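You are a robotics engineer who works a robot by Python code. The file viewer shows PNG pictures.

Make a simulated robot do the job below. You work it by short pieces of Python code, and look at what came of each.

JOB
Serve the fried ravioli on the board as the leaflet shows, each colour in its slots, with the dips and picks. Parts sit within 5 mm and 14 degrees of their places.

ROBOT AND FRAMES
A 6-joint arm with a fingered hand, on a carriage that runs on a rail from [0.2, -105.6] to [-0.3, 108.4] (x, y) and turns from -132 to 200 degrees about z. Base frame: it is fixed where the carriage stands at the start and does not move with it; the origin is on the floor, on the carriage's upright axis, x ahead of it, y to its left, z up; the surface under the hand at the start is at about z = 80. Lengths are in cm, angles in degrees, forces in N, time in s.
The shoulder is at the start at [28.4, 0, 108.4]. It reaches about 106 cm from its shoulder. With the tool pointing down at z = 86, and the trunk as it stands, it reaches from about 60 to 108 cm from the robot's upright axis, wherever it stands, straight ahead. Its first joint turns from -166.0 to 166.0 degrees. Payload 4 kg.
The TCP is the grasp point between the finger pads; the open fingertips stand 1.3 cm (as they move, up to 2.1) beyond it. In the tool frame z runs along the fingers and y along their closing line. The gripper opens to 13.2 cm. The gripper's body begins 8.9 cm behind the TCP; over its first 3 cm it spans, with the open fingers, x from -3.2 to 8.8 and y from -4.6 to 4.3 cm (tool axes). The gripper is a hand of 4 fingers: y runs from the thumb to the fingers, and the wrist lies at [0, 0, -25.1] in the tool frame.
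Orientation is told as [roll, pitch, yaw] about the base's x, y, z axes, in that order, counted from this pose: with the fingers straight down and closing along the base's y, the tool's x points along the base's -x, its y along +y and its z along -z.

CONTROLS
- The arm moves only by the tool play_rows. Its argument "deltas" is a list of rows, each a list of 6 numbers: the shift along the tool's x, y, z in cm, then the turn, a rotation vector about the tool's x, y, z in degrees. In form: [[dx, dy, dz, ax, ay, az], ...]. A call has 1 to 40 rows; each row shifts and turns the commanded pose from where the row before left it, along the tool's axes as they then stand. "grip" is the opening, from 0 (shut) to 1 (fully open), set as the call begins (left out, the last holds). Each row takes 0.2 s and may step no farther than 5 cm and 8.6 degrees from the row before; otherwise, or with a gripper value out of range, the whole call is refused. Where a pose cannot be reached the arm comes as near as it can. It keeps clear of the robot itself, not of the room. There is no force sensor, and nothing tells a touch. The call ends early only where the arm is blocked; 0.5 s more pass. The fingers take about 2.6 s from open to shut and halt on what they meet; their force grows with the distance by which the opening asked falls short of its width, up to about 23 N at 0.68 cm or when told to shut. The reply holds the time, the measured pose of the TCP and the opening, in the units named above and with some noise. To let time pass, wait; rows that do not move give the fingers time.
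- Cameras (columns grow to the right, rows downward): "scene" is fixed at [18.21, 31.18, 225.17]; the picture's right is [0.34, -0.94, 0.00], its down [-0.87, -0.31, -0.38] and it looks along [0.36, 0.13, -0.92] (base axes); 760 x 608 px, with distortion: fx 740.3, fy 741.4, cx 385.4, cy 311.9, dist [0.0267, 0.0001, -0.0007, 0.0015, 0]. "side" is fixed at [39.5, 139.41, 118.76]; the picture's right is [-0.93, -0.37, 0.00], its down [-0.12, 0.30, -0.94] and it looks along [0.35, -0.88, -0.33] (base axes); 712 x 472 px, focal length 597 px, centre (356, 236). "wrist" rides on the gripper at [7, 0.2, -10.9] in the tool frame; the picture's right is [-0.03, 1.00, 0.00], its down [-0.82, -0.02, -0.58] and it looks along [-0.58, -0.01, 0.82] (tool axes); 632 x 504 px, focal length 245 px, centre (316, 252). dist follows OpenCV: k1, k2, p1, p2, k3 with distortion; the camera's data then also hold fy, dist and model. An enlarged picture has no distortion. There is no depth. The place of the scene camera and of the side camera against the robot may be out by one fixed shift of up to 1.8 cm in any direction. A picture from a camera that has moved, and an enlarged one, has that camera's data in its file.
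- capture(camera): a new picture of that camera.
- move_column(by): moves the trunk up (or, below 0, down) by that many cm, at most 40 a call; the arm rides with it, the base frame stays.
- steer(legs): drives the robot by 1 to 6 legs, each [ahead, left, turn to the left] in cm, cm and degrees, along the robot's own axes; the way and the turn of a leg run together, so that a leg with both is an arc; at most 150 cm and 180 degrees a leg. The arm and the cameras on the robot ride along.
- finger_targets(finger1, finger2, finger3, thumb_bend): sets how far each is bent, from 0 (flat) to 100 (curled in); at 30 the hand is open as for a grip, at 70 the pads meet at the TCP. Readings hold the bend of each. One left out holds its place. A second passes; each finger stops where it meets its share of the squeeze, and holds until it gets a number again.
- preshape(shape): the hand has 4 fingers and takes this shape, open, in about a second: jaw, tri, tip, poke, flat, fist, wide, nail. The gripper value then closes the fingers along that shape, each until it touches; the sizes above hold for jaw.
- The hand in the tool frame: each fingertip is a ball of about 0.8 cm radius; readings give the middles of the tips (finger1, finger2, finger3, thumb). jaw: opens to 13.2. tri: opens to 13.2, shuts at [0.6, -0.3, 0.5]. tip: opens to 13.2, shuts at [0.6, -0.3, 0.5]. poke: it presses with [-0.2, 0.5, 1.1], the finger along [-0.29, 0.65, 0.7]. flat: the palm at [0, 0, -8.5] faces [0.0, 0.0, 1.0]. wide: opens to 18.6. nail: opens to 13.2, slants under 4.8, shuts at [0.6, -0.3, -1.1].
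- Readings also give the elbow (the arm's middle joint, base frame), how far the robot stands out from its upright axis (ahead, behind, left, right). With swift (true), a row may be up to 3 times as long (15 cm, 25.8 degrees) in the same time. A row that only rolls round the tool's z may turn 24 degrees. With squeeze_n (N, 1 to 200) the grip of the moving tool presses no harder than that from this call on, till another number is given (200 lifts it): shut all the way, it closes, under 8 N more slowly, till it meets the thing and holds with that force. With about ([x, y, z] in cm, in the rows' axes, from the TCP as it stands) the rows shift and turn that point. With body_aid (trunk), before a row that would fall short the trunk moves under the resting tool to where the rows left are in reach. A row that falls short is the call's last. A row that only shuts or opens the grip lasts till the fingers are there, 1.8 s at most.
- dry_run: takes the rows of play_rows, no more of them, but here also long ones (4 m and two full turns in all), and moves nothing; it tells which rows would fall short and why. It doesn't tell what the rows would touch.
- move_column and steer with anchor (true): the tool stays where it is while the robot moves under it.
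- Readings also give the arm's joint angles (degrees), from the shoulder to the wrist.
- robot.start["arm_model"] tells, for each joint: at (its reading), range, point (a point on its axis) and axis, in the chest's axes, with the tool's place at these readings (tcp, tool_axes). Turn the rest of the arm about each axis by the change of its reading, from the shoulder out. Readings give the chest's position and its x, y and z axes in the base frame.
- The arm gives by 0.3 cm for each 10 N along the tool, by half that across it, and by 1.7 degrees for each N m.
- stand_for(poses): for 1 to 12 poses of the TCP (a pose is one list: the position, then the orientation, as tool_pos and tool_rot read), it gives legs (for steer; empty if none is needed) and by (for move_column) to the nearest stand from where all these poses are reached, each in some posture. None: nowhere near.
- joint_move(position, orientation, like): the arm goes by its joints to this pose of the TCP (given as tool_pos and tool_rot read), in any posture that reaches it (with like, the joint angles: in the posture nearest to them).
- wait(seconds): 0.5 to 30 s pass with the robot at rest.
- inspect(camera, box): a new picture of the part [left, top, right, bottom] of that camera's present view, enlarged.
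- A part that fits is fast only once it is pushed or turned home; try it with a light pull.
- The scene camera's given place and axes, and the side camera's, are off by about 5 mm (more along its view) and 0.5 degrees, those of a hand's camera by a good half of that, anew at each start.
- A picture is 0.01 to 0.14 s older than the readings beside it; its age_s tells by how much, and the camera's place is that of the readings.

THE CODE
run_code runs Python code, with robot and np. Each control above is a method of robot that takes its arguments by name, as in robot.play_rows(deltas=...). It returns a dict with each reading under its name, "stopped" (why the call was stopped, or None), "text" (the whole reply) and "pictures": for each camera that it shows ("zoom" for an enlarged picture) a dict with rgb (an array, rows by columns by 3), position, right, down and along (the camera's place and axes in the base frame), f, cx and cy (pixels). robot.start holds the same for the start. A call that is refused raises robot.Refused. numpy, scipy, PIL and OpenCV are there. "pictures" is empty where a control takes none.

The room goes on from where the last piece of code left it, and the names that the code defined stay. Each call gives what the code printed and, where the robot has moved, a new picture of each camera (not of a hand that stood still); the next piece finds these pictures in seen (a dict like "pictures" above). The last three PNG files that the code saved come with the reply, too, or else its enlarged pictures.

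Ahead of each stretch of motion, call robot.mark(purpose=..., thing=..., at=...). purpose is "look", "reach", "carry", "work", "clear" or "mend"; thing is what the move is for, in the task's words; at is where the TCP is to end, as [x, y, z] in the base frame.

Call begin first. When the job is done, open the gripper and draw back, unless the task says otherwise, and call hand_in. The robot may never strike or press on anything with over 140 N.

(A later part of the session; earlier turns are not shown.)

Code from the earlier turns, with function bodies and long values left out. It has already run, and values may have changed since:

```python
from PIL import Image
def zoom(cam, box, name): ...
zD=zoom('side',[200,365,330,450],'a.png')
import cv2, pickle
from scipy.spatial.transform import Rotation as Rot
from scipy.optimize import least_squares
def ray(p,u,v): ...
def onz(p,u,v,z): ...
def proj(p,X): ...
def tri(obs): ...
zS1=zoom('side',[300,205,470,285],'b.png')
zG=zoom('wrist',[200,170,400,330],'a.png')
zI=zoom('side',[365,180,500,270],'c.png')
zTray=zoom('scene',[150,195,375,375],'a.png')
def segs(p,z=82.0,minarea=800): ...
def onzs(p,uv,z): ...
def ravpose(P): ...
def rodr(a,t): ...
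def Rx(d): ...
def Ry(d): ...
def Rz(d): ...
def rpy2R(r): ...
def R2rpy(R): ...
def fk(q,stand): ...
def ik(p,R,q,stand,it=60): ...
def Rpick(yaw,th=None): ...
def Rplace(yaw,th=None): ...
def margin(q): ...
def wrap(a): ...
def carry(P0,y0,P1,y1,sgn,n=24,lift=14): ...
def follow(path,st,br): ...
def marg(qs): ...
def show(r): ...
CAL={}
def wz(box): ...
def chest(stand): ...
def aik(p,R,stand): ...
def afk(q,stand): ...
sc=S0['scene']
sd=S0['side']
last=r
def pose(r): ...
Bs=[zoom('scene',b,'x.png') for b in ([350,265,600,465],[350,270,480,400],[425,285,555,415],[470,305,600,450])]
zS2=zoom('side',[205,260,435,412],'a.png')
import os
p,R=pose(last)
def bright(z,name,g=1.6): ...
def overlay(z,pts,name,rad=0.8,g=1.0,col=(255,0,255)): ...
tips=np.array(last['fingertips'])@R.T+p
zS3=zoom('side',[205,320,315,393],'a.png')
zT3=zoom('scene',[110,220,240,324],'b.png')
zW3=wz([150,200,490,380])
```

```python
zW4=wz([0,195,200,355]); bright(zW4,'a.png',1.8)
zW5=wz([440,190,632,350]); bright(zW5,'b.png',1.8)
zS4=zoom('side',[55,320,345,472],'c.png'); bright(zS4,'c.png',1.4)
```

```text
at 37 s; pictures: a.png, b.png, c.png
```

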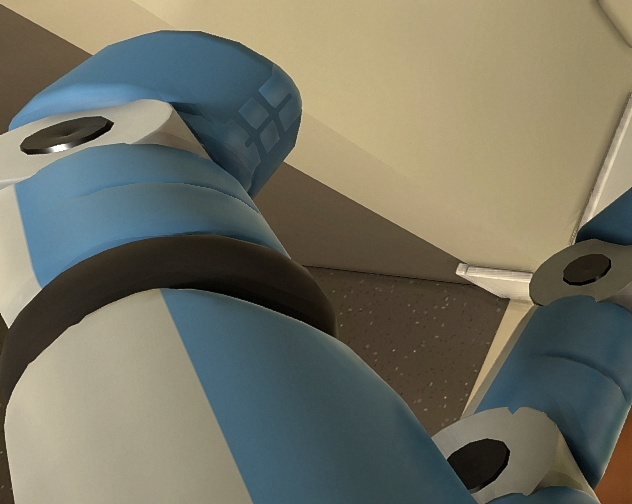

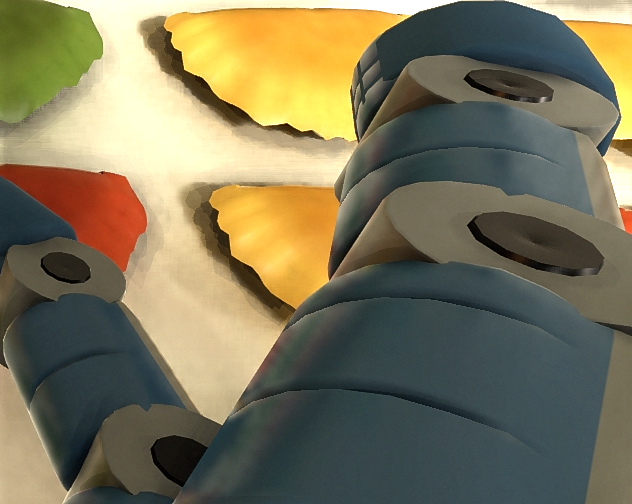

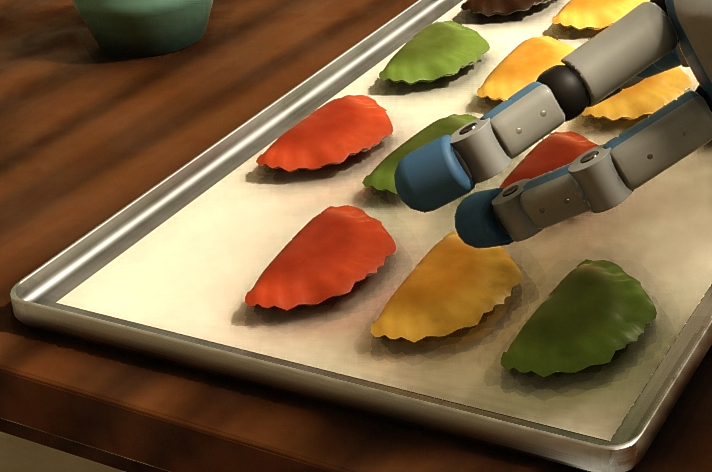

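```python
A=CAL['A']['z'];B=CAL['B']['z']
def camkind(p):
    pos=np.array(p['position'])
    if np.linalg.norm(pos-sc['position'])<0.1: return 'scene'
    if np.linalg.norm(pos-sd['position'])<0.1: return 'side'
    return 'wrist'
CORR={'scene':np.zeros(6),'side':np.zeros(6),'wrist':np.zeros(6)}
def fix(p,C=None):
    C=CORR if C is None else C
    c=C[camkind(p)]; M=np.array([p['right'],p['down'],p['along']]).T
    M2=M@Rot.from_rotvec(np.radians(c[3:])).as_matrix()
    q=dict(p); q['position']=np.array(p['position'])+M@c[:3]; q['right'],q['down'],q['along']=M2.T; return q
OBS={
'pFL':[(zTray,165,8),(B[1],95.5,79)],
'pNL':[(zTray,4,348),(B[0],108,450)],
'pNR':[(zTray,620,535),(A[0],118,78),(zS1,482,410)],
'pFR':[(zTray,750,172),(A[0],41,488)],
'h1':[(A[2],483,173),(Bs[0],73,276),(zS1,507.5,253)],
'h2':[(A[2],467,288),(Bs[0],101,210),(zS1,387,236)],
'h3':[(A[2],454,387),(Bs[0],128,146),(zS1,271,219)],
'h4':[(A[2],442,472),(Bs[0],155,82),(zS1,160,204)],
'bNL':[(A[2],528,40),(Bs[0],26,343),(zS1,614,340)],
'bNR':[(A[3],82,30),(Bs[0],555,541),(zI,673,152)],
'bFL':[(zG,525,244),(Bs[0],159,29),(zS1,40,250)],
'hN':[(A[3],43,274),(Bs[0],696,433)],
'hF':[(A[3],77,354),(Bs[0],714,376)],
'Y4c1':[(B[0],375,218),(zTray,153,272)],
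'Y4c2':[(B[0],257,203),(zTray,103,251),(zD,275,260)],
'Gc1':[(B[0],350,436),(zTray,104,360)],
'Gc2':[(B[0],218,405),(zTray,57,333),(zD,566,345)],
'capT':[(zS3,265,77),(zT3,74,181),(zW4,66,133)],
'cap3d':[(zS3,377,240),(zW4,587,269)],
'cap3m':[(zS3,582,152),(zW4,478,465)],
'cap1d':[(zT3,605,272),(zW5,509,83)],
'cap1m':[(zT3,513,303),(zW5,536,240)],
'cap2m':[(zT3,507,374),(zW5,184,462)],
'tipT':[(zS3,143,222),(zT3,82,166)],
'tip3':[(zS3,298,322),(zT3,248,240),(zW3,133,204)],
}
def BA(OBS,extra=None,verbose=True):
    names=list(OBS); X0=np.array([tri([(fix(p),u,v) for p,u,v in OBS[n]])[0] for n in names])
    def unpack(x): return {'scene':x[0:6],'side':x[6:12],'wrist':x[12:18]},x[18:].reshape(-1,3)
    def res(x,det=False):
        C,X=unpack(x); out=[];D={}
        for n,Xi in zip(names,X):
            e=[]
            for p,u,v in OBS[n]:
                q=fix(p,C); d=np.linalg.norm(Xi-q['position'])
                s=np.hypot(1.3,(0.1 if n.startswith('tip') else 0.035)*q['f']/d)
                e+=list((proj(q,Xi)[0]-[u,v])/s)
            out+=e; D[n]=np.array(e)
        if det: return D
        ts=np.array([sc['right'],sc['down'],sc['along']]).T@C['scene'][:3]; td=np.array([sd['right'],sd['down'],sd['along']]).T@C['side'][:3]
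        out+=list((ts+td)/2/1.0)+list((ts-td)/0.7)+list(C['scene'][3:]/0.35)+list(C['side'][3:]/0.35)+list(C['wrist'][:3]/0.2)+list(C['wrist'][3:]/0.2)
        if extra: out+=list(extra(dict(zip(names,X))))
        return np.array(out)
    s=least_squares(res,np.r_[CORR['scene'],CORR['side'],CORR['wrist'],X0.ravel()],loss='soft_l1',f_scale=1.5)
    C,X=unpack(s.x); cov=np.linalg.inv(s.jac.T@s.jac); sdv=np.sqrt(np.diag(cov))
    if verbose:
        print(C,'sd',sdv[:18]); D=res(s.x,True)
        for i,n in enumerate(names): print(n,X[i],sdv[18+3*i:21+3*i],D[n].round(1))
    return C,dict(zip(names,X))
def extra(X):
    o=[]
    for g in (['pFL','pNL','pNR','pFR'],['h1','h2','h3','h4'],['bNL','bNR','bFL','hN','hF']):
        z=np.array([X[n][2] for n in g]); o+=list((z-z.mean())/0.04)
    return o
C,X=BA(OBS,extra)
pB,RB=CAL['B']['pos'],CAL['B']['R']
for n in X:
    if n[:3] in('cap','tip'): print(n,RB.T@(X[n]-pB))
```

```text
{'scene': array([-0.17, -0.08, -0.01, -0.14, -0.09,  0.22]), 'side': array([ 0.11,  0.59,  0.08, -0.08,  0.02,  0.14]), 'wrist': array([-0.13,  0.02, -0.  , -0.16,  0.09,  0.07])} sd [0.51 0.44 0.56 0.16 0.19 0.14 0.23 0.25 0.42 0.14 0.15 0.15 0.12 0.09 0.2  0.13 0.14 0.14]
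pFL [ 86.14 100.21  80.97] [0.21 0.16 0.23] [ 0.2 -0.4 -0.1  0.4]
pNL [60.24 99.39 80.97] [0.13 0.14 0.24] [-0.6  0.   0.3 -0.1]
pNR [61.5  58.43 80.96] [0.12 0.1  0.23] [-1.  -0.1 -0.6 -0.3 -0.2 -0.4]
pFR [87.49 59.29 80.97] [0.2  0.11 0.24] [-0.1 -0.1 -0.1 -0.1]
h1 [62.93 50.01 83.9 ] [0.13 0.11 0.23] [ 0.3  0.2  0.5 -0.4  0.5  0.3]
h2 [67.94 49.84 83.9 ] [0.14 0.11 0.23] [ 0.3  0.2  0.3 -0.5  0.6  0.2]
h3 [72.95 49.68 83.9 ] [0.15 0.1  0.24] [ 0.   0.1  0.2 -0.9  0.6  0.5]
h4 [77.95 49.5  83.9 ] [0.17 0.11 0.24] [ 0.   0.5 -0.2 -0.   0.3  0. ]
bNL [58.18 51.78 81.66] [0.12 0.11 0.25] [-0.2 -0.2 -0.6 -0.9  0.2 -0.7]
bNR [56.86 15.02 81.69] [0.17 0.24 0.25] [ 0.2 -0.5  0.2  1.1 -1.3 -0. ]
bFL [82.87 50.9  81.68] [0.19 0.11 0.25] [-0.6 -0.2 -0.5 -0.5  0.1  0.1]
hN [66.88  8.24 81.68] [0.2  0.27 0.25] [-0.1  0.2 -0.1  0.2]
hF [71.01  7.98 81.69] [0.22 0.27 0.25] [0.6 0.1 0.5 0.7]
Y4c1 [67.9  92.44 81.63] [0.16 0.11 0.35] [ 0.  -0.2 -0.1  0.4]
Y4c2 [67.82 96.19 81.94] [0.15 0.13 0.26] [ 1.4  0.6 -4.   2.  -1.5 -0.3]
Gc1 [61.4  92.55 81.98] [0.12 0.11 0.34] [-0.4  0.5  1.2 -0.8]
Gc2 [61.8  96.31 81.8 ] [0.13 0.12 0.25] [ 0.4 -0.7 -1.7  2.3 -0.1 -0.1]
capT [ 63.5  102.49  94.89] [0.13 0.16 0.19] [-0.2  0.3  1.3  0.2 -0.3 -0. ]
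cap3d [63.96 99.29 90.7 ] [0.13 0.14 0.21] [ 0.2  0.1 -0.  -0.3]
cap3m [61.07 98.66 92.32] [0.13 0.14 0.21] [ 0.5  0.1 -0.1 -0.4]
cap1d [66.41 84.33 94.68] [0.13 0.08 0.19] [ 0.  -0.3  0.   0.1]
cap1m [63.88 86.21 95.96] [0.12 0.09 0.19] [ 0. -0.  0.  0.]
cap2m [62.7  86.82 92.32] [0.12 0.09 0.2 ] [ 0.1 -0.2 -0.   0.1]
tipT [ 64.73 103.54  93.14] [0.16 0.17 0.23] [ 0.2  0.1  0.  -0.2]
tip3 [65.6  98.9  88.84] [0.15 0.16 0.24] [-0.2 -0.1  1.4 -0.1 -1.1  0.6]
capT [ 2.94 -9.52 -4.11]
cap3d [-0.75 -6.27 -2.15]
cap3m [-0.7  -6.06 -5.52]
cap1d [ 2.95  8.86 -3.76]
cap1m [ 3.03  6.65 -6.34]
cap2m [-0.7   5.88 -5.59]
tipT [  2.03 -10.38  -2.08]
tip3 [-1.66 -5.65  0.1 ]
at 37 s; pictures: none, as the robot has not moved
```

```python
CORR=C; XB=X
zG1=wz([250,280,370,376]); bright(zG1,'a.png',2.6)
zG2=wz([262,215,372,303]); bright(zG2,'b.png',2.0)
def warp(p,z,cx,cy,yaw,W=12,Hh=8,s=60,g=1.0,off=2):
    # top-down view in ravioli frame: right = -u(-y), up = +x
    us=(np.arange(W*s)/s-W/2); ws=(np.arange(Hh*s)/s-off)
    U,Wv=np.meshgrid(-us,ws); c,sn=np.cos(np.radians(yaw)),np.sin(np.radians(yaw))
    Xw=np.stack([cx-sn*U-c*Wv,cy+c*U-sn*Wv,np.full(U.shape,z)],-1).reshape(-1,3)
    uv=proj(p,Xw).astype(np.float32).reshape(U.shape+(2,))
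    im=cv2.remap(p['rgb'],uv[...,0],uv[...,1],cv2.INTER_CUBIC)
    return np.clip(im.astype(float)*g,0,255).astype(np.uint8)
def grid(im,s=60):
    im=im.copy(); im[::s,:]=(im[::s,:]*0.5+np.array([0,0,127])).astype(np.uint8); im[:,::s]=(im[:,::s]*0.5+np.array([0,0,127])).astype(np.uint8); return im
RAV=[]
for c,k in segs(zTray):
    P=onzs(fix(zTray),k,81.85)[:,:2]; a,yaw,u,w=ravpose(P); RAV.append((c,a,yaw)); print(c,a,round(yaw,1))
g_=RAV[9]; y_=RAV[7]
im=np.vstack([np.hstack([grid(warp(fix(zz),81.85,*r_[1],r_[2],W=10,Hh=6,off=1,g=g)) for zz,g in ((zw,2.3),(zTray,1.1))]) for r_,zw in ((g_,zG1),(y_,zG2))])
Image.fromarray(im).save('c.png')
```

```text
red [72.91 64.31] 0.9
red [72.28 84.32] 4.2
red [78.28 94.49] 10.0
red [84.79 84.73] 1.5
yellow [72.54 74.32] 3.8
yellow [79.05 64.57] -0.8
yellow [78.77 74.48] 6.0
yellow [71.9  94.32] 8.0
green [66.64 64.12] 1.9
green [65.77 94.15] 0.9
green [78.64 84.53] -2.5
green [85.26 74.68] 7.9
at 37 s; pictures: a.png, b.png, c.png
```

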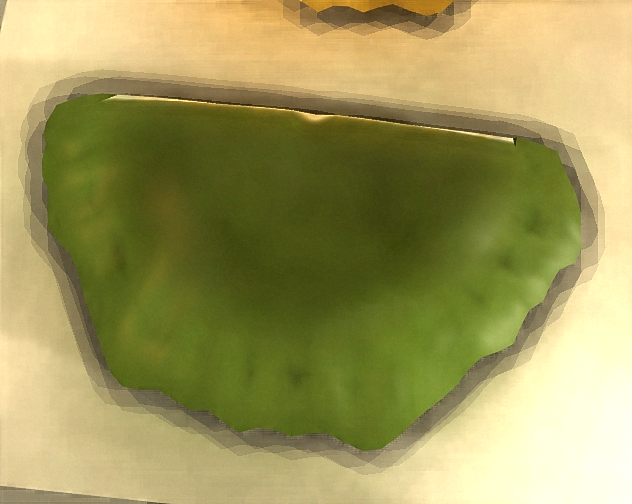

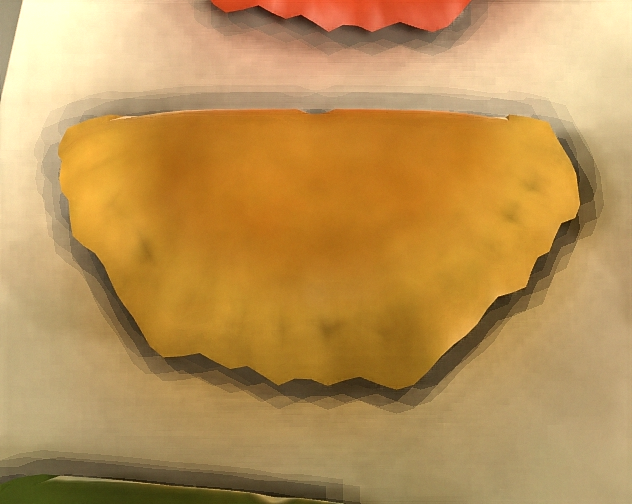

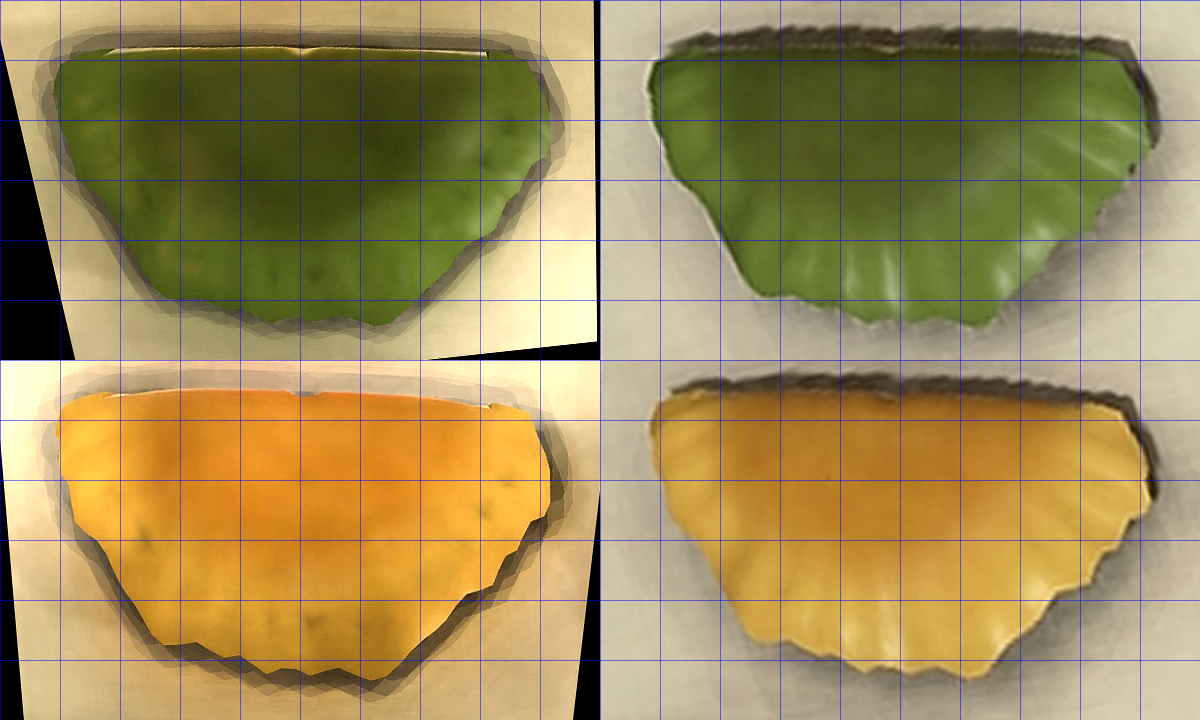

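```python
from scipy.spatial import cKDTree
ZR=81.85
def cmask(rgb,c):
    hsv=cv2.cvtColor(cv2.GaussianBlur(rgb,(3,3),0),cv2.COLOR_RGB2HSV).astype(int); H,S,V=hsv[...,0],hsv[...,1],hsv[...,2]
    if c=='red': m=((H<10)|(H>172))&(S>140)&(V>35)
    elif c=='yellow': m=(H>=12)&(H<=26)&(S>135)&(V>50)
    else: m=(H>=30)&(H<=58)&(S>90)&(V>12)
    return m.astype(np.uint8)
def frame(x,y,yaw,z=ZR):  # columns: u (along fold, +y), w (to crimp), n (top face)
    Rr=Rz(yaw)@np.array([[0,-1,0],[1,0,0],[0,0,1.]]); return np.array([x,y,z]),Rr
SS=50
def warpF(p,o,Rr,W=11,w0=-1.5,w1=6):
    us=W/2-np.arange(int(W*SS))/SS; ws=w0+np.arange(int((w1-w0)*SS))/SS
    U,Wv=np.meshgrid(us,ws); Xw=o+U.reshape(-1,1)*Rr[:,0]+Wv.reshape(-1,1)*Rr[:,1]
    uv=proj(p,Xw).astype(np.float32).reshape(U.shape+(2,))
    return cv2.remap(p['rgb'],uv[...,0],uv[...,1],cv2.INTER_CUBIC)
def px2uw(k): return np.stack([5.5-k[:,0]/SS,-1.5+k[:,1]/SS],1)
def uw2px(P): return np.stack([(5.5-P[:,0])*SS,(P[:,1]+1.5)*SS],1)
def outline(im,c):
    m=cv2.morphologyEx(cmask(im,c),cv2.MORPH_OPEN,np.ones((3,3),np.uint8))
    cs,_=cv2.findContours(m,cv2.RETR_EXTERNAL,cv2.CHAIN_APPROX_NONE); k=max(cs,key=cv2.contourArea)[:,0,:]
    return px2uw(k.astype(float))
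o,Rr=frame(65.77+0.2,94.15,0.5); TPL=outline(warpF(fix(zG1),o,Rr),'green'); TPL[:,0]-=(TPL[:,0].max()+TPL[:,0].min())/2
print(TPL.min(0),TPL.max(0)); TREE=cKDTree(TPL)
def fitrav(p,c,o,Rr,g=1.6,umax=9,scale=False):
    im=warpF(p,o,Rr); P=outline(im,c); P=P[(P[:,1]>0.45)&(abs(P[:,0])<umax)][::2]
    def tr(x,P): cs,sn=np.cos(x[2]),np.sin(x[2]); return (P-x[:2])@np.array([[cs,-sn],[sn,cs]])/(1+x[3])
    x=np.zeros(4)
    for fs in (0.2,0.06):
        x=least_squares(lambda x:np.r_[TREE.query(tr(x,P))[0],x[3]*(1 if scale else 100)],x,loss='cauchy',f_scale=fs,diff_step=None,x_scale=[1,1,.2,.2]).x
    d=TREE.query(tr(x,P))[0]; cs,sn=np.cos(x[2]),np.sin(x[2])
    T=(1+x[3])*TPL@np.array([[cs,sn],[-sn,cs]])+x[:2]
    im=np.clip(im.astype(float)*g,0,255).astype(np.uint8); cv2.polylines(im,[uw2px(T).round().astype(np.int32)],True,(255,0,255),1)
    return o+Rr[:,:2]@x[:2],Rr@Rz(np.degrees(x[2])),dict(x=x,med=np.median(d),im=im)
def yawof(Rr): return np.degrees(np.arctan2(-Rr[0,0],Rr[1,0]))
RV=[];ims=[]
for c,a,yaw in RAV:
    o,Rr,inf=fitrav(fix(zTray),c,*frame(a[0]+0.25,a[1],yaw),g=1); RV.append([c,o[0],o[1],yawof(Rr)]); print(len(RV)-1,c,o,round(yawof(Rr),1),round(inf['med'],3)); ims.append(inf['im'])
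o,Rr,inf=fitrav(fix(zG2),'yellow',*frame(*RV[7][1:])); print('wrist',o,yawof(Rr),inf['med'])
Image.fromarray(np.vstack([np.hstack([ims[7],inf['im']]),np.hstack([ims[0],ims[8]])])).save('a.png')
# board top view
def top(p,z,x0,x1,y0,y1,s=30,g=1.0):
    ys=y1-np.arange(int((y1-y0)*s))/s; xs=x1-np.arange(int((x1-x0)*s))/s; Y,Xx=np.meshgrid(ys,xs)
    uv=proj(p,np.stack([Xx,Y,np.full(Y.shape,z)],-1).reshape(-1,3)).astype(np.float32).reshape(Y.shape+(2,))
    return np.clip(cv2.remap(p['rgb'],uv[...,0],uv[...,1],cv2.INTER_CUBIC).astype(float)*g,0,255).astype(np.uint8)
Image.fromarray(grid(top(fix(Bs[0]),84.1,55,85,12,54),30)).save('b.png')
```

```text
[-4.14  0.04] [4.14 4.6 ]
0 red [73.19 64.33 81.85] -0.1 0.022
1 red [72.62 84.34 81.85] 2.5 0.02
2 red [78.66 94.54 81.85] 7.9 0.025
3 red [85.26 84.71 81.85] -1.0 0.028
4 yellow [73.04 74.34 81.85] 1.2 0.053
5 yellow [79.6  64.51 81.85] -3.6 0.039
6 yellow [79.33 74.53 81.85] 3.9 0.04
7 yellow [72.4  94.37 81.85] 5.4 0.041
8 green [66.87 64.14 81.85] 1.6 0.018
9 green [66.03 94.15 81.85] -0.2 0.021
10 green [78.94 84.51 81.85] -3.8 0.02
11 green [85.6  74.7  81.85] 6.3 0.03
wrist [72.27 94.28 81.85] 5.441852191868872 0.020237245711259132
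at 37 s; pictures: a.png, b.png
```

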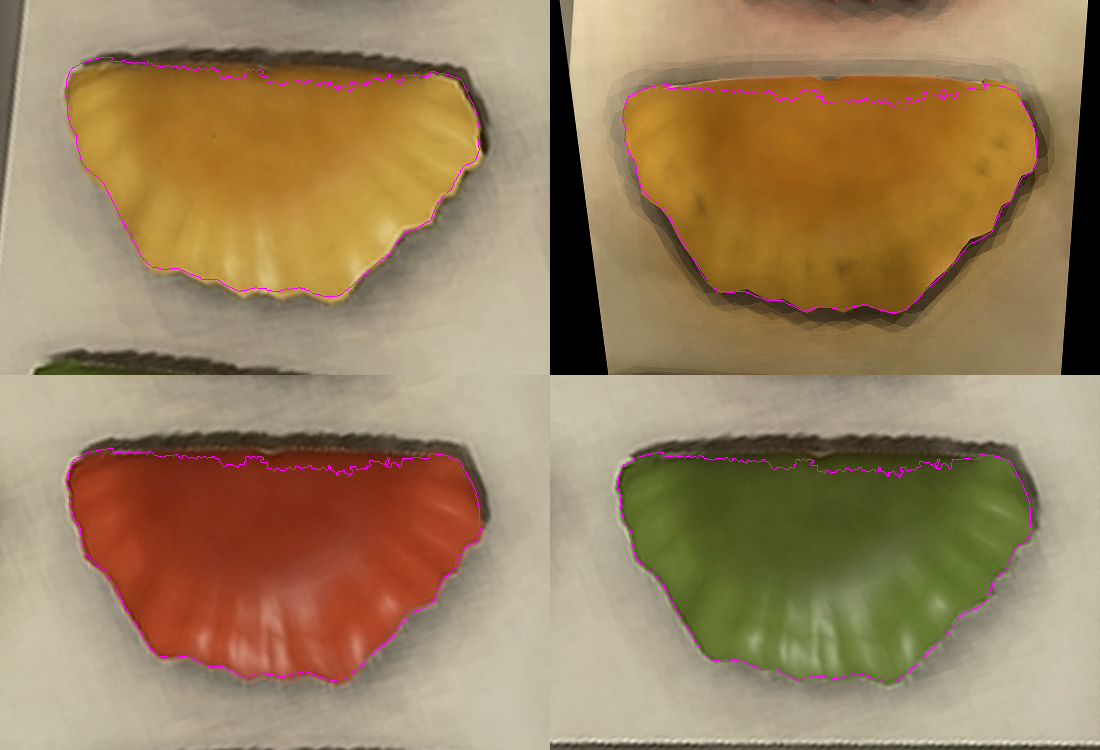

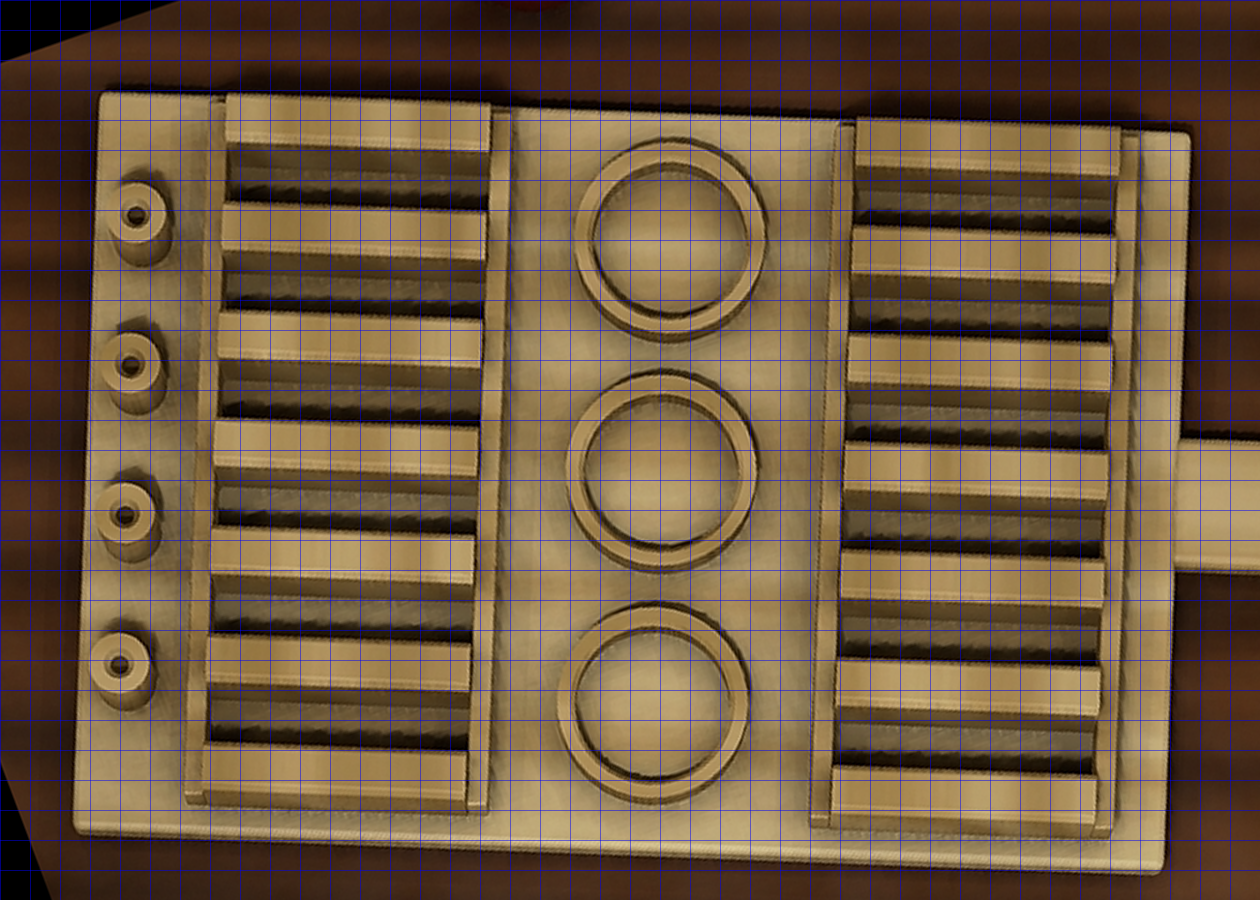

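```python
BC=np.array([69.7,31.96]); BYAW=-2.0
def board(a,b,z): return np.r_[BC+Rz(BYAW)[:2,:2]@np.array([a,b]),z]
def slot(side,i,z=84.1): return board(9-3.6*(i-1),10.5 if side=='L' else -10.5,z)   # i=1 far .. 6 near
print(slot('L',6),slot('L',1),slot('R',6),slot('R',1))
TH1,TH2=61,29
PP=np.array([-1.66,0.02,0.15])
CMD=[np.array([67.04,93.43,90.37]),rpy2R([0,62,-171.8])]
def ang(Ra,Rb): return np.degrees(np.linalg.norm(Rot.from_matrix(Ra.T@Rb).as_rotvec()))
def slerp(Ra,Rb,s): return Ra@Rot.from_rotvec(s*Rot.from_matrix(Ra.T@Rb).as_rotvec()).as_matrix()
def dense(wps,n=25):
    # wps: (p,R,v) ; v = cm per row on the way to this point
    out=[]
    for (p0,R0,_),(p1,R1,v) in zip(wps[:-1],wps[1:]):
        for s in np.linspace(0,1,n+1)[1:]: out.append((p0+(p1-p0)*s,slerp(R0,R1,s),v))
    return [wps[0][:2]+(wps[1][2],)]+out
def resample(D,wmax=8.0):
    c=[0]
    for a,b in zip(D[:-1],D[1:]): c.append(c[-1]+max(np.linalg.norm(b[0]-a[0])/b[2],ang(a[1],b[1])/wmax,1e-9))
    c=np.array(c); N=max(1,int(np.ceil(c[-1]-1e-6))); out=[]
    for t in np.linspace(0,c[-1],N+1)[1:]:
        i=min(np.searchsorted(c,t-1e-12),len(c)-1); s=(t-c[i-1])/(c[i]-c[i-1])
        out.append((D[i-1][0]+(D[i][0]-D[i-1][0])*s,slerp(D[i-1][1],D[i][1],s)))
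    return out
def torows(poses,start=None):
    p,R=CMD if start is None else start; rows=[]
    for p1,R1 in poses:
        rows.append(np.r_[R.T@(p1-p),np.degrees(Rot.from_matrix(R.T@R1).as_rotvec())].tolist()); p,R=p1,R1
    return rows
def play(poses,**kw):
    global last
    for i in range(0,len(poses),40):
        ch=poses[i:i+40]; r=robot.play_rows(deltas=torows(ch),**kw); kw={}
        CMD[0],CMD[1]=ch[-1]; last=r
        p,R=pose(r); e=p-CMD[0]; ea=np.degrees(Rot.from_matrix(R@CMD[1].T).as_rotvec())
        print('t',r['time'],'rows',len(ch),'pos',p,'err',e,ea,'stop',r['stopped'],'q',r['joint angles'])
        if r['stopped'] or np.linalg.norm(e)>0.6: print(r['text']); raise RuntimeError('stopped/off')
    return r
def go(wps,**kw):
    return play(resample(dense([(CMD[0],CMD[1],1)]+wps)),**kw)
def tcp(P,R): return P-R@PP
def fingers(**kw):
    global last
    r=robot.finger_targets(**kw); last=r; print('bend',r['bend'],'tips',r['fingertips'][1:3],r['stopped']); return r
RV[7][1:]=[72.27,94.28,5.4]
ZP=82.05; WP=1.15
def gpose(i,w,dz=0,du=0):
    o,Rr=frame(*RV[i][1:]); P=o+Rr[:,1]*w+Rr[:,0]*du; P[2]=ZP+dz; R=Rpick(RV[i][3]); return tcp(P,R),R
robot.mark(purpose="reach",thing="yellow ravioli",at=gpose(7,WP)[0].tolist())
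fingers(finger2=44.2,finger3=44.2)
go([gpose(7,4.2,2.5,-0.1)+(2.0,),gpose(7,3.5,0.7,-0.1)+(0.8,)],squeeze_n=12); show(last)
p,R=pose(last); tips=np.array(last['fingertips'])@R.T+p
z1=zoom('side',[190,360,320,446],'a.png'); overlay(fix(z1),tips,'a.png',g=1.6)
z2=wz([170,160,470,400]); overlay(fix(z2),tips,'b.png',g=2)
```

```text
[61.07 42.77 84.1 ] [79.06 42.14 84.1 ] [60.34 21.78 84.1 ] [78.33 21.15 84.1 ]
bend [2.0, 44.0, 44.0, 0.0] tips [[-1.81, 5.08, 0.43], [-1.77, -5.12, 0.46]] None
t 39.0 rows 5 pos [69.47 93.8  84.31] err [ 0.01 -0.13  0.04] [-0.05 -0.    0.01] stop None q [-58.1, 84.4, 0.0, 70.3, 67.2, -47.8, 63.2]
stopped None; time 39.0; tool_pos [69.47, 93.8, 84.31]; tool_rot [0.1, 61.0, -174.5]; opening 18.82; bend [2.0, 44.0, 44.0, 0.0]; fingertips [[1.72, 10.22, -1.32], [-1.81, 5.08, 0.43], [-1.77, -5.12, 0.46], [1.77, -10.08, -1.41]]; joint angles [-58.1, 84.4, 0.0, 70.3, 67.2, -47.8, 63.2]; robot x, y, heading [-0.15, 40.3, -1.1]; chest position [13.33, 39.86, 128.69];
at 39 s; pictures: scene, wrist, side, a.png, b.png
```

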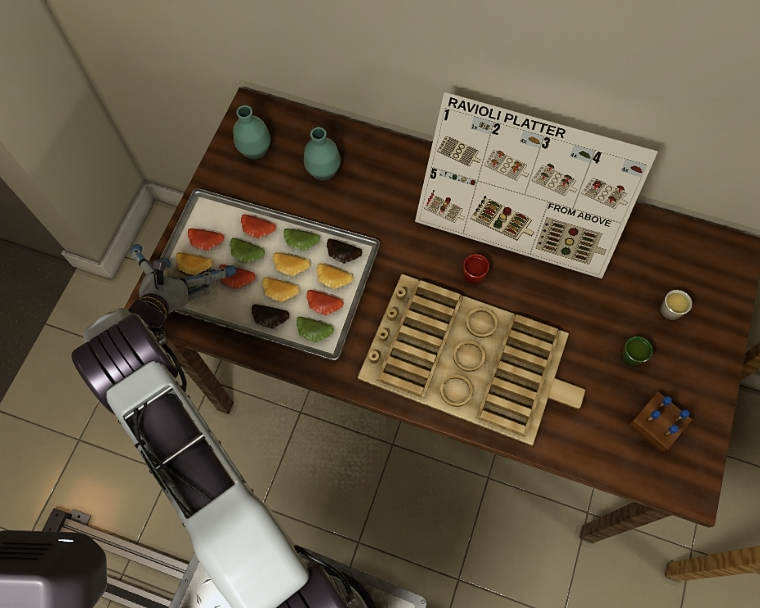

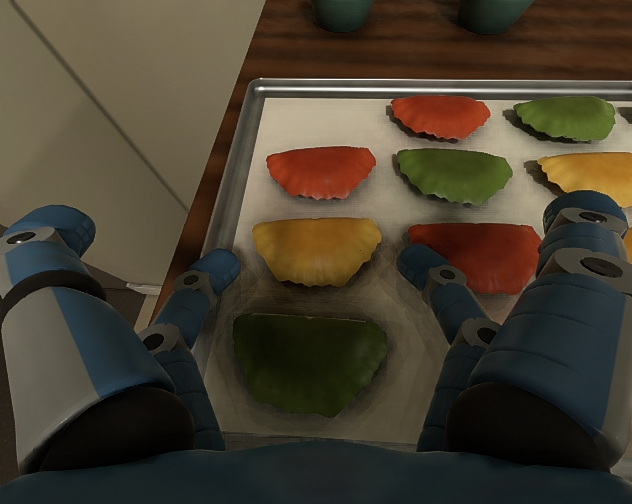

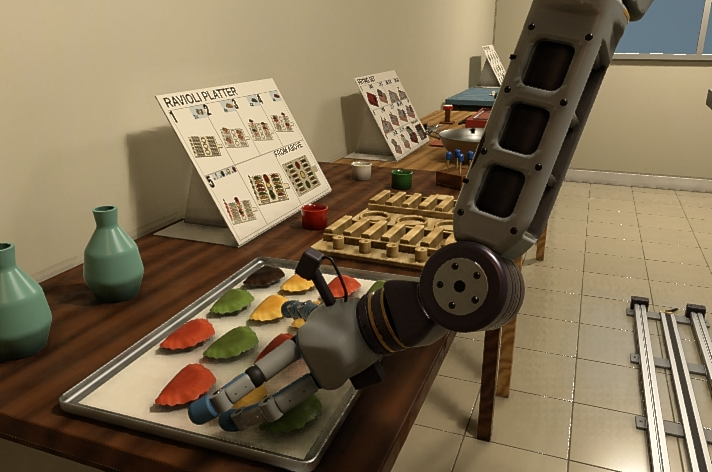

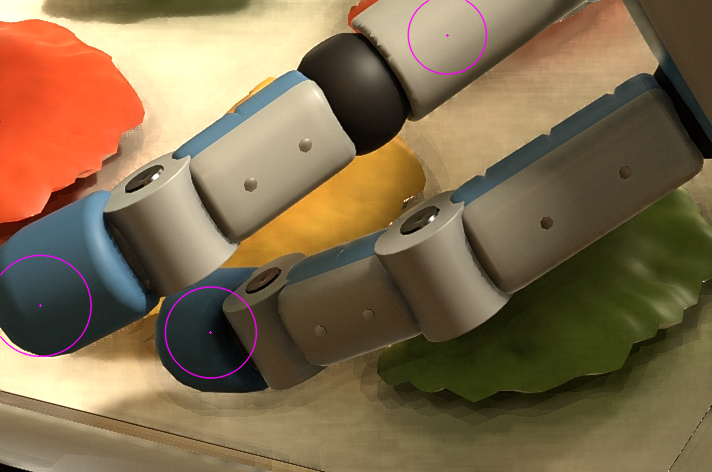

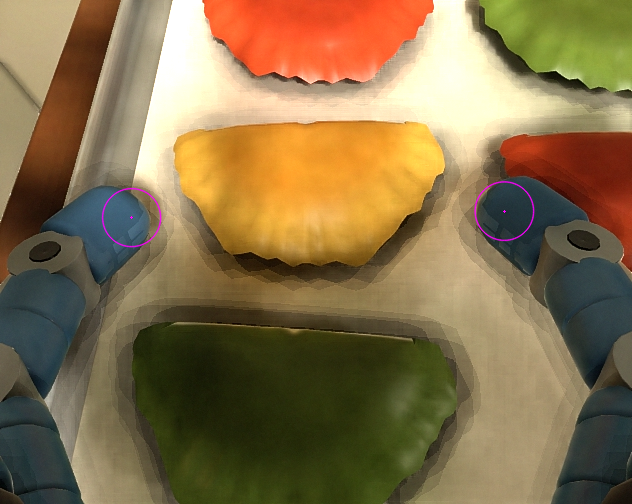

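```python
o,Rr,inf=fitrav(fix(z2),'yellow',*frame(*RV[7][1:])); print(o,yawof(Rr),inf['med'])
o,Rr,inf2=fitrav(fix(z2),'yellow',*frame(*RV[7][1:]),scale=True); print(o,yawof(Rr),inf2['med'],inf2['x'])
print(tri([(fix(zG1),375,450),(fix(zTray),104,360)]), tri([(fix(zG2),401,388),(fix(z2),360,265)]), tri([(fix(zG2),162,356),(fix(z2),224,251)]))
# tray rim
print('rim', [onz(fix(z2),u,100,82.2)[:2] for u in (105,120,135)], onz(fix(z2),153,100,80.97))
z3=zoom('side',[55,380,135,433],'b.png'); print(onz(fix(z3),30,240,82.2))
Image.fromarray(inf['im']).save('a.png')
```

```text
[72.3  94.34 81.85] 5.529587565017929 0.017147555897078483
[72.29 94.34 81.85] 5.521048415339978 0.019566038735436823 [ 0.05 -0.03  0.   -0.  ]
(array([61.37, 92.67, 81.83]), [0.03, 0.03]) (array([67.99, 92.48, 81.36]), [0.02, 0.02]) (array([67.02, 95.66, 84.46]), [0.1, 0.1])
rim [array([ 72.57, 100.75]), array([ 72.6 , 100.27]), array([72.63, 99.79])] [73.53 99.76 80.97]
[ 86.01 102.79  82.2 ]
at 39 s; pictures: b.png, a.png
```

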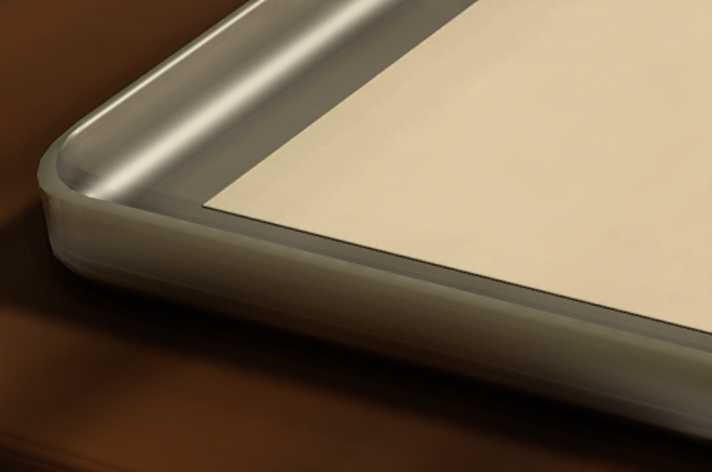

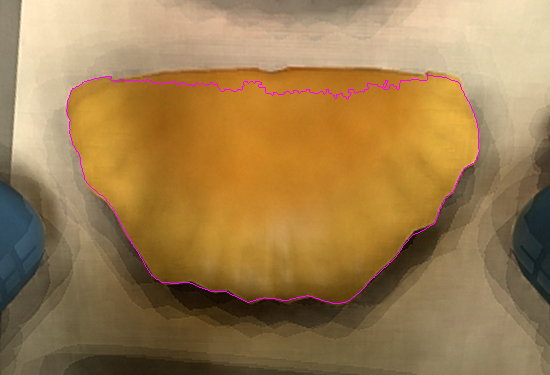

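```python
def sync(): CMD[0],CMD[1]=pose(last)
sync(); RV[7][1:]=[72.30,94.33,5.5]
go([gpose(7,2.6,0.05)+(0.6,),gpose(7,WP,0)+(0.5,)])
fingers(finger2=52,finger3=52)
def snap(name,g=2):
    p,R=pose(last); tips=np.array(last['fingertips'])@R.T+p
    z=wz([170,160,470,400]); overlay(fix(z),tips[1:3],name,g=g); return z
z2=snap('b.png')
z1=zoom('side',[170,360,300,446],'a.png'); bright(z1,'a.png')
```

```text
t 40.4 rows 5 pos [71.87 94.56 83.54] err [ 0.05  0.26 -0.03] [-0.05 -0.   -0.09] stop None q [-56.6, 86.9, 0.0, 64.6, 68.4, -46.0, 59.5]
bend [2.0, 47.0, 47.0, 0.0] tips [[-1.79, 4.48, 0.52], [-1.75, -4.5, 0.48]] None
at 41 s; pictures: scene, wrist, side, b.png, a.png
```

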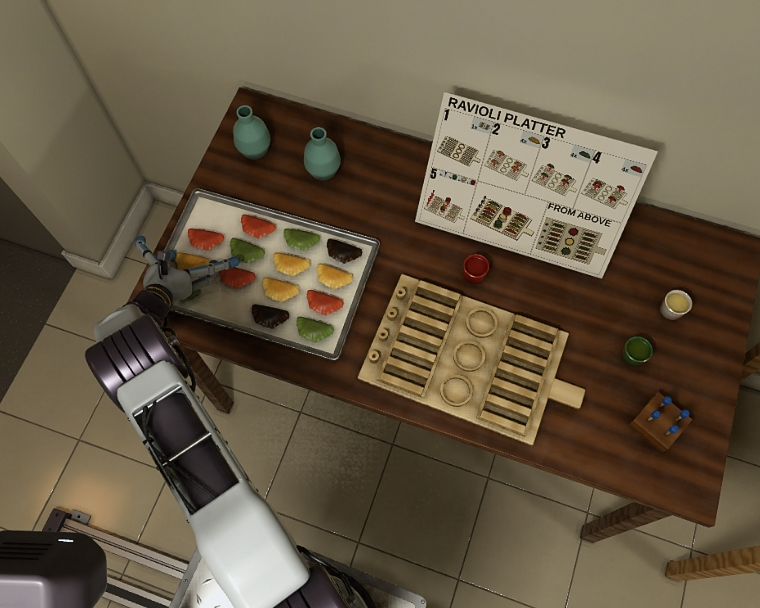

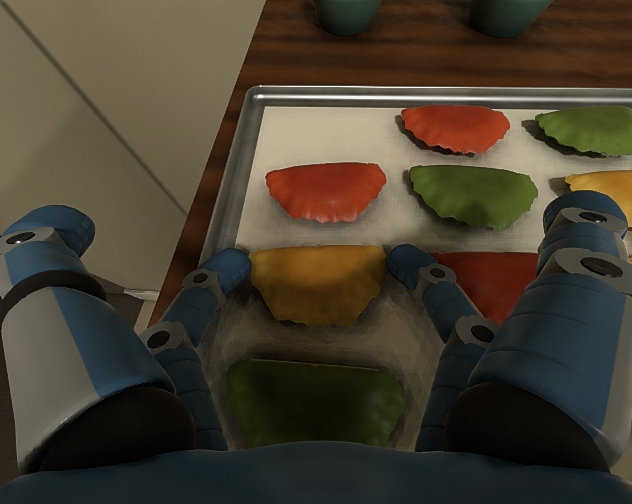

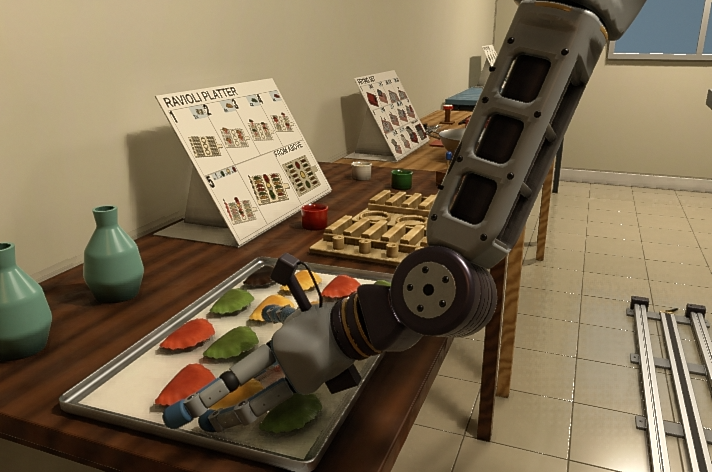

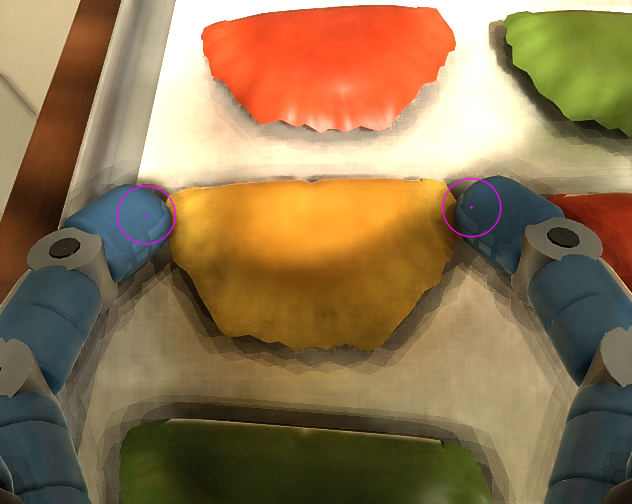

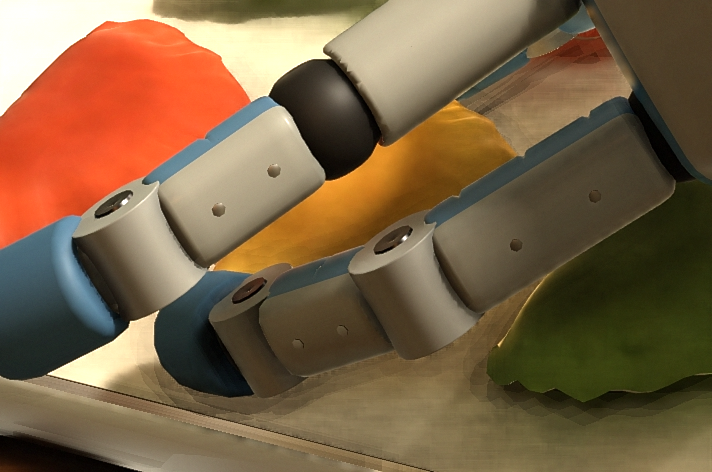

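```python
CMD[0]=CMD[0]+np.array([-0.01,0.13,-0.04])
o,Rr,inf=fitrav(fix(z2),'yellow',*frame(*RV[7][1:]),scale=True); print(o,yawof(Rr),inf['med'],inf['x'])
robot.mark(purpose="carry",thing="yellow ravioli",at=slot('L',2,86).tolist())
go([(CMD[0]+[0,0,1.5],CMD[1],0.8),(CMD[0]+[-0.5,-0.5,6],CMD[1],2)]); show(last)
z2=snap('b.png')
z1=zoom('side',[170,310,330,416],'a.png'); bright(z1,'a.png')
```

```text
[72.22 94.43 81.85] 5.875650539181872 0.02671386971897888 [ 0.1   0.07  0.01 -0.03]
t 42.8 rows 5 pos [71.4  93.99 89.4 ] err [ 0.09  0.06 -0.13] [-0.05 -0.   -0.09] stop None q [-56.7, 78.6, 0.0, 73.8, 67.7, -46.3, 60.6]
stopped None; time 42.8; tool_pos [71.4, 93.99, 89.4]; tool_rot [0.1, 61.0, -174.5]; opening 18.85; bend [2.0, 48.0, 47.0, 0.0]; fingertips [[1.72, 10.22, -1.32], [-1.79, 4.48, 0.52], [-1.75, -4.5, 0.48], [1.77, -10.08, -1.41]]; joint angles [-56.7, 78.6, 0.0, 73.8, 67.7, -46.3, 60.6]; robot x, y, heading [-0.15, 40.3, -1.1]; chest position [13.34, 39.86, 128.68];
at 43 s; pictures: scene, wrist, side, b.png, a.png
```

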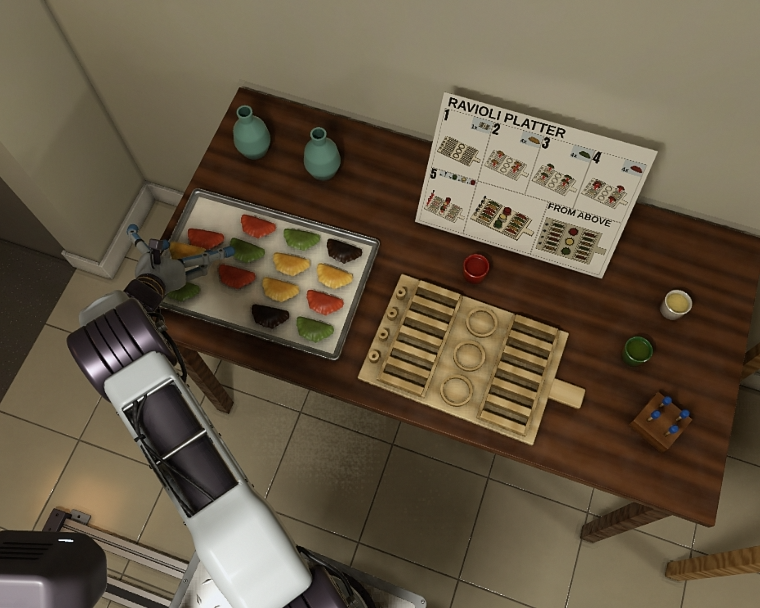

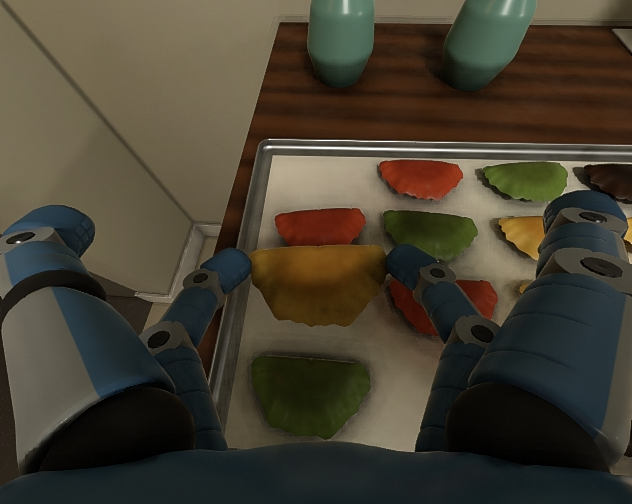

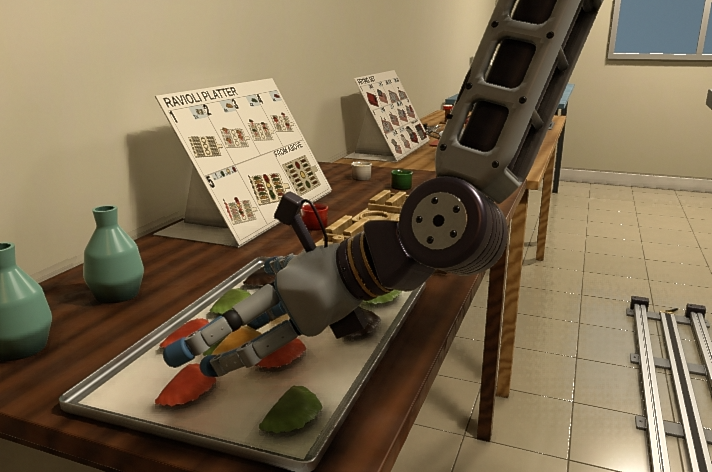

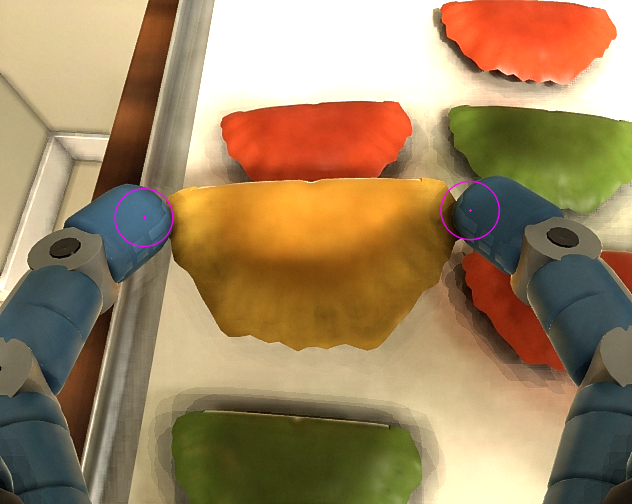

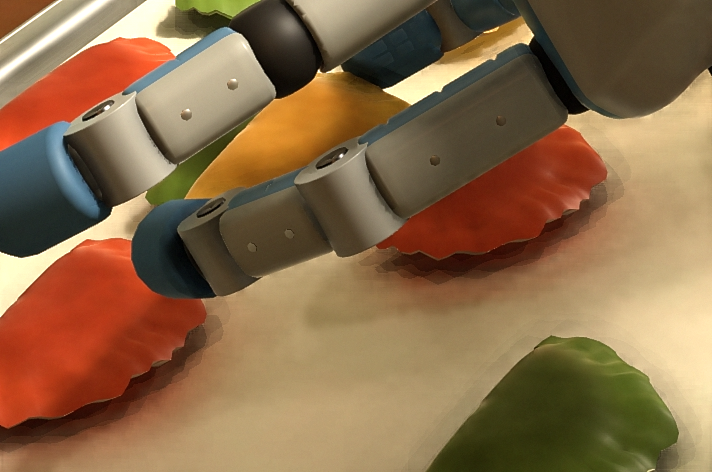

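```python
# template with a straight fold end pieces retained; 6-dof fit in tool frame
Rp0=Rpick(0); o0,Rr0=frame(0,0,0); 
P_=o0+Rr0[:,1]*WP; P_[2]=ZP; p0_=tcp(P_,Rp0); HO=Rp0.T@(o0-p0_); HR=Rp0.T@Rr0   # nominal ravioli frame in tool
MOUNT=None
def toolcam(z):
    # camera in tool frame, from the fixed mount (averaged), with calibration applied
    q=dict(z); q['position']=MOUNT[0]; q['right'],q['down'],q['along']=MOUNT[1].T; return q
ms=[];mr=[]
for zz,(pp,RR) in ((CAL['A']['z'][0],(CAL['A']['pos'],CAL['A']['R'])),(B[0],(pB,RB)),(z2,pose(last))):
    q=fix(zz); ms.append(RR.T@(q['position']-pp)); mr.append(RR.T@np.array([q['right'],q['down'],q['along']]).T); print(ms[-1],Rot.from_matrix(mr[-1]).as_rotvec(degrees=True))
MOUNT=(np.mean(ms,0),Rot.from_matrix(np.array(mr)).mean().as_matrix())
TP2=TPL[(TPL[:,1]>0.5)|(abs(TPL[:,0])>3.3)]; TREE2=cKDTree(TP2)
def inhand(z,c,name=None,HO_=None,HR_=None):
    o=HO if HO_ is None else HO_; Rr=HR if HR_ is None else HR_
    q=toolcam(z); m=cv2.morphologyEx(cmask(z['rgb'],c),cv2.MORPH_OPEN,np.ones((3,3),np.uint8))
    cs,_=cv2.findContours(m,cv2.RETR_EXTERNAL,cv2.CHAIN_APPROX_NONE)
    cpt=proj(q,o+2*Rr[:,1])[0]; k=max(cs,key=lambda k:cv2.pointPolygonTest(k,tuple(map(float,cpt)),True))[:,0,:].astype(float)[::2]
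    D=np.array(q['along'])+((k[:,:1]-q['cx'])/q['f'])*q['right']+((k[:,1:]-q['cy'])/q['f'])*q['down']
    def back(x):
        oo=o+Rr@x[:3]; RR=Rr@Rot.from_rotvec(np.radians(x[3:])).as_matrix()
        t=((oo-q['position'])@RR[:,2])/(D@RR[:,2]); return ((q['position']+D*t[:,None]-oo)@RR)[:,:2],oo,RR
    P=back(np.zeros(6))[0]; use=(P[:,1]>1.7)|((P[:,1]<0.45)&(abs(P[:,0])>3.35))
    x=np.zeros(6)
    for fs in (0.2,0.05):
        x=least_squares(lambda x:np.r_[TREE2.query(back(x)[0][use])[0],x[2]*0.3,x[3]*0.005,x[4]*0.03],x,loss='cauchy',f_scale=fs,x_scale=[1,1,1,10,10,10]).x
    P,oo,RR=back(x); d=TREE2.query(P[use])[0]
    print('inhand du,dw,dn,rot',x,'med',round(np.median(d),3),'n',use.sum())
    if name:
        im=np.clip(z['rgb'].astype(float)*1.8,0,255).astype(np.uint8)
        for uv in proj(q,oo+TP2@RR[:,:2].T)[::3]: cv2.circle(im,tuple(uv.round().astype(int).tolist()),0,(255,0,255),-1)
        Image.fromarray(im).save(name)
    return oo,RR
zH1=wz([235,215,405,350]); ho,hr=inhand(zH1,'yellow','a.png')
```

```text
[  7.07  -0.01 -10.82] [-27.51 -28.01  88.33]
[  6.83  -0.03 -10.83] [-27.7  -27.86  88.45]
[  6.88   0.23 -10.74] [-27.52 -28.04  88.36]
inhand du,dw,dn,rot [-0.03 -0.07  0.02 -9.4  -0.17  0.38] med 0.026 n 447
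at 43 s; pictures: a.png
```

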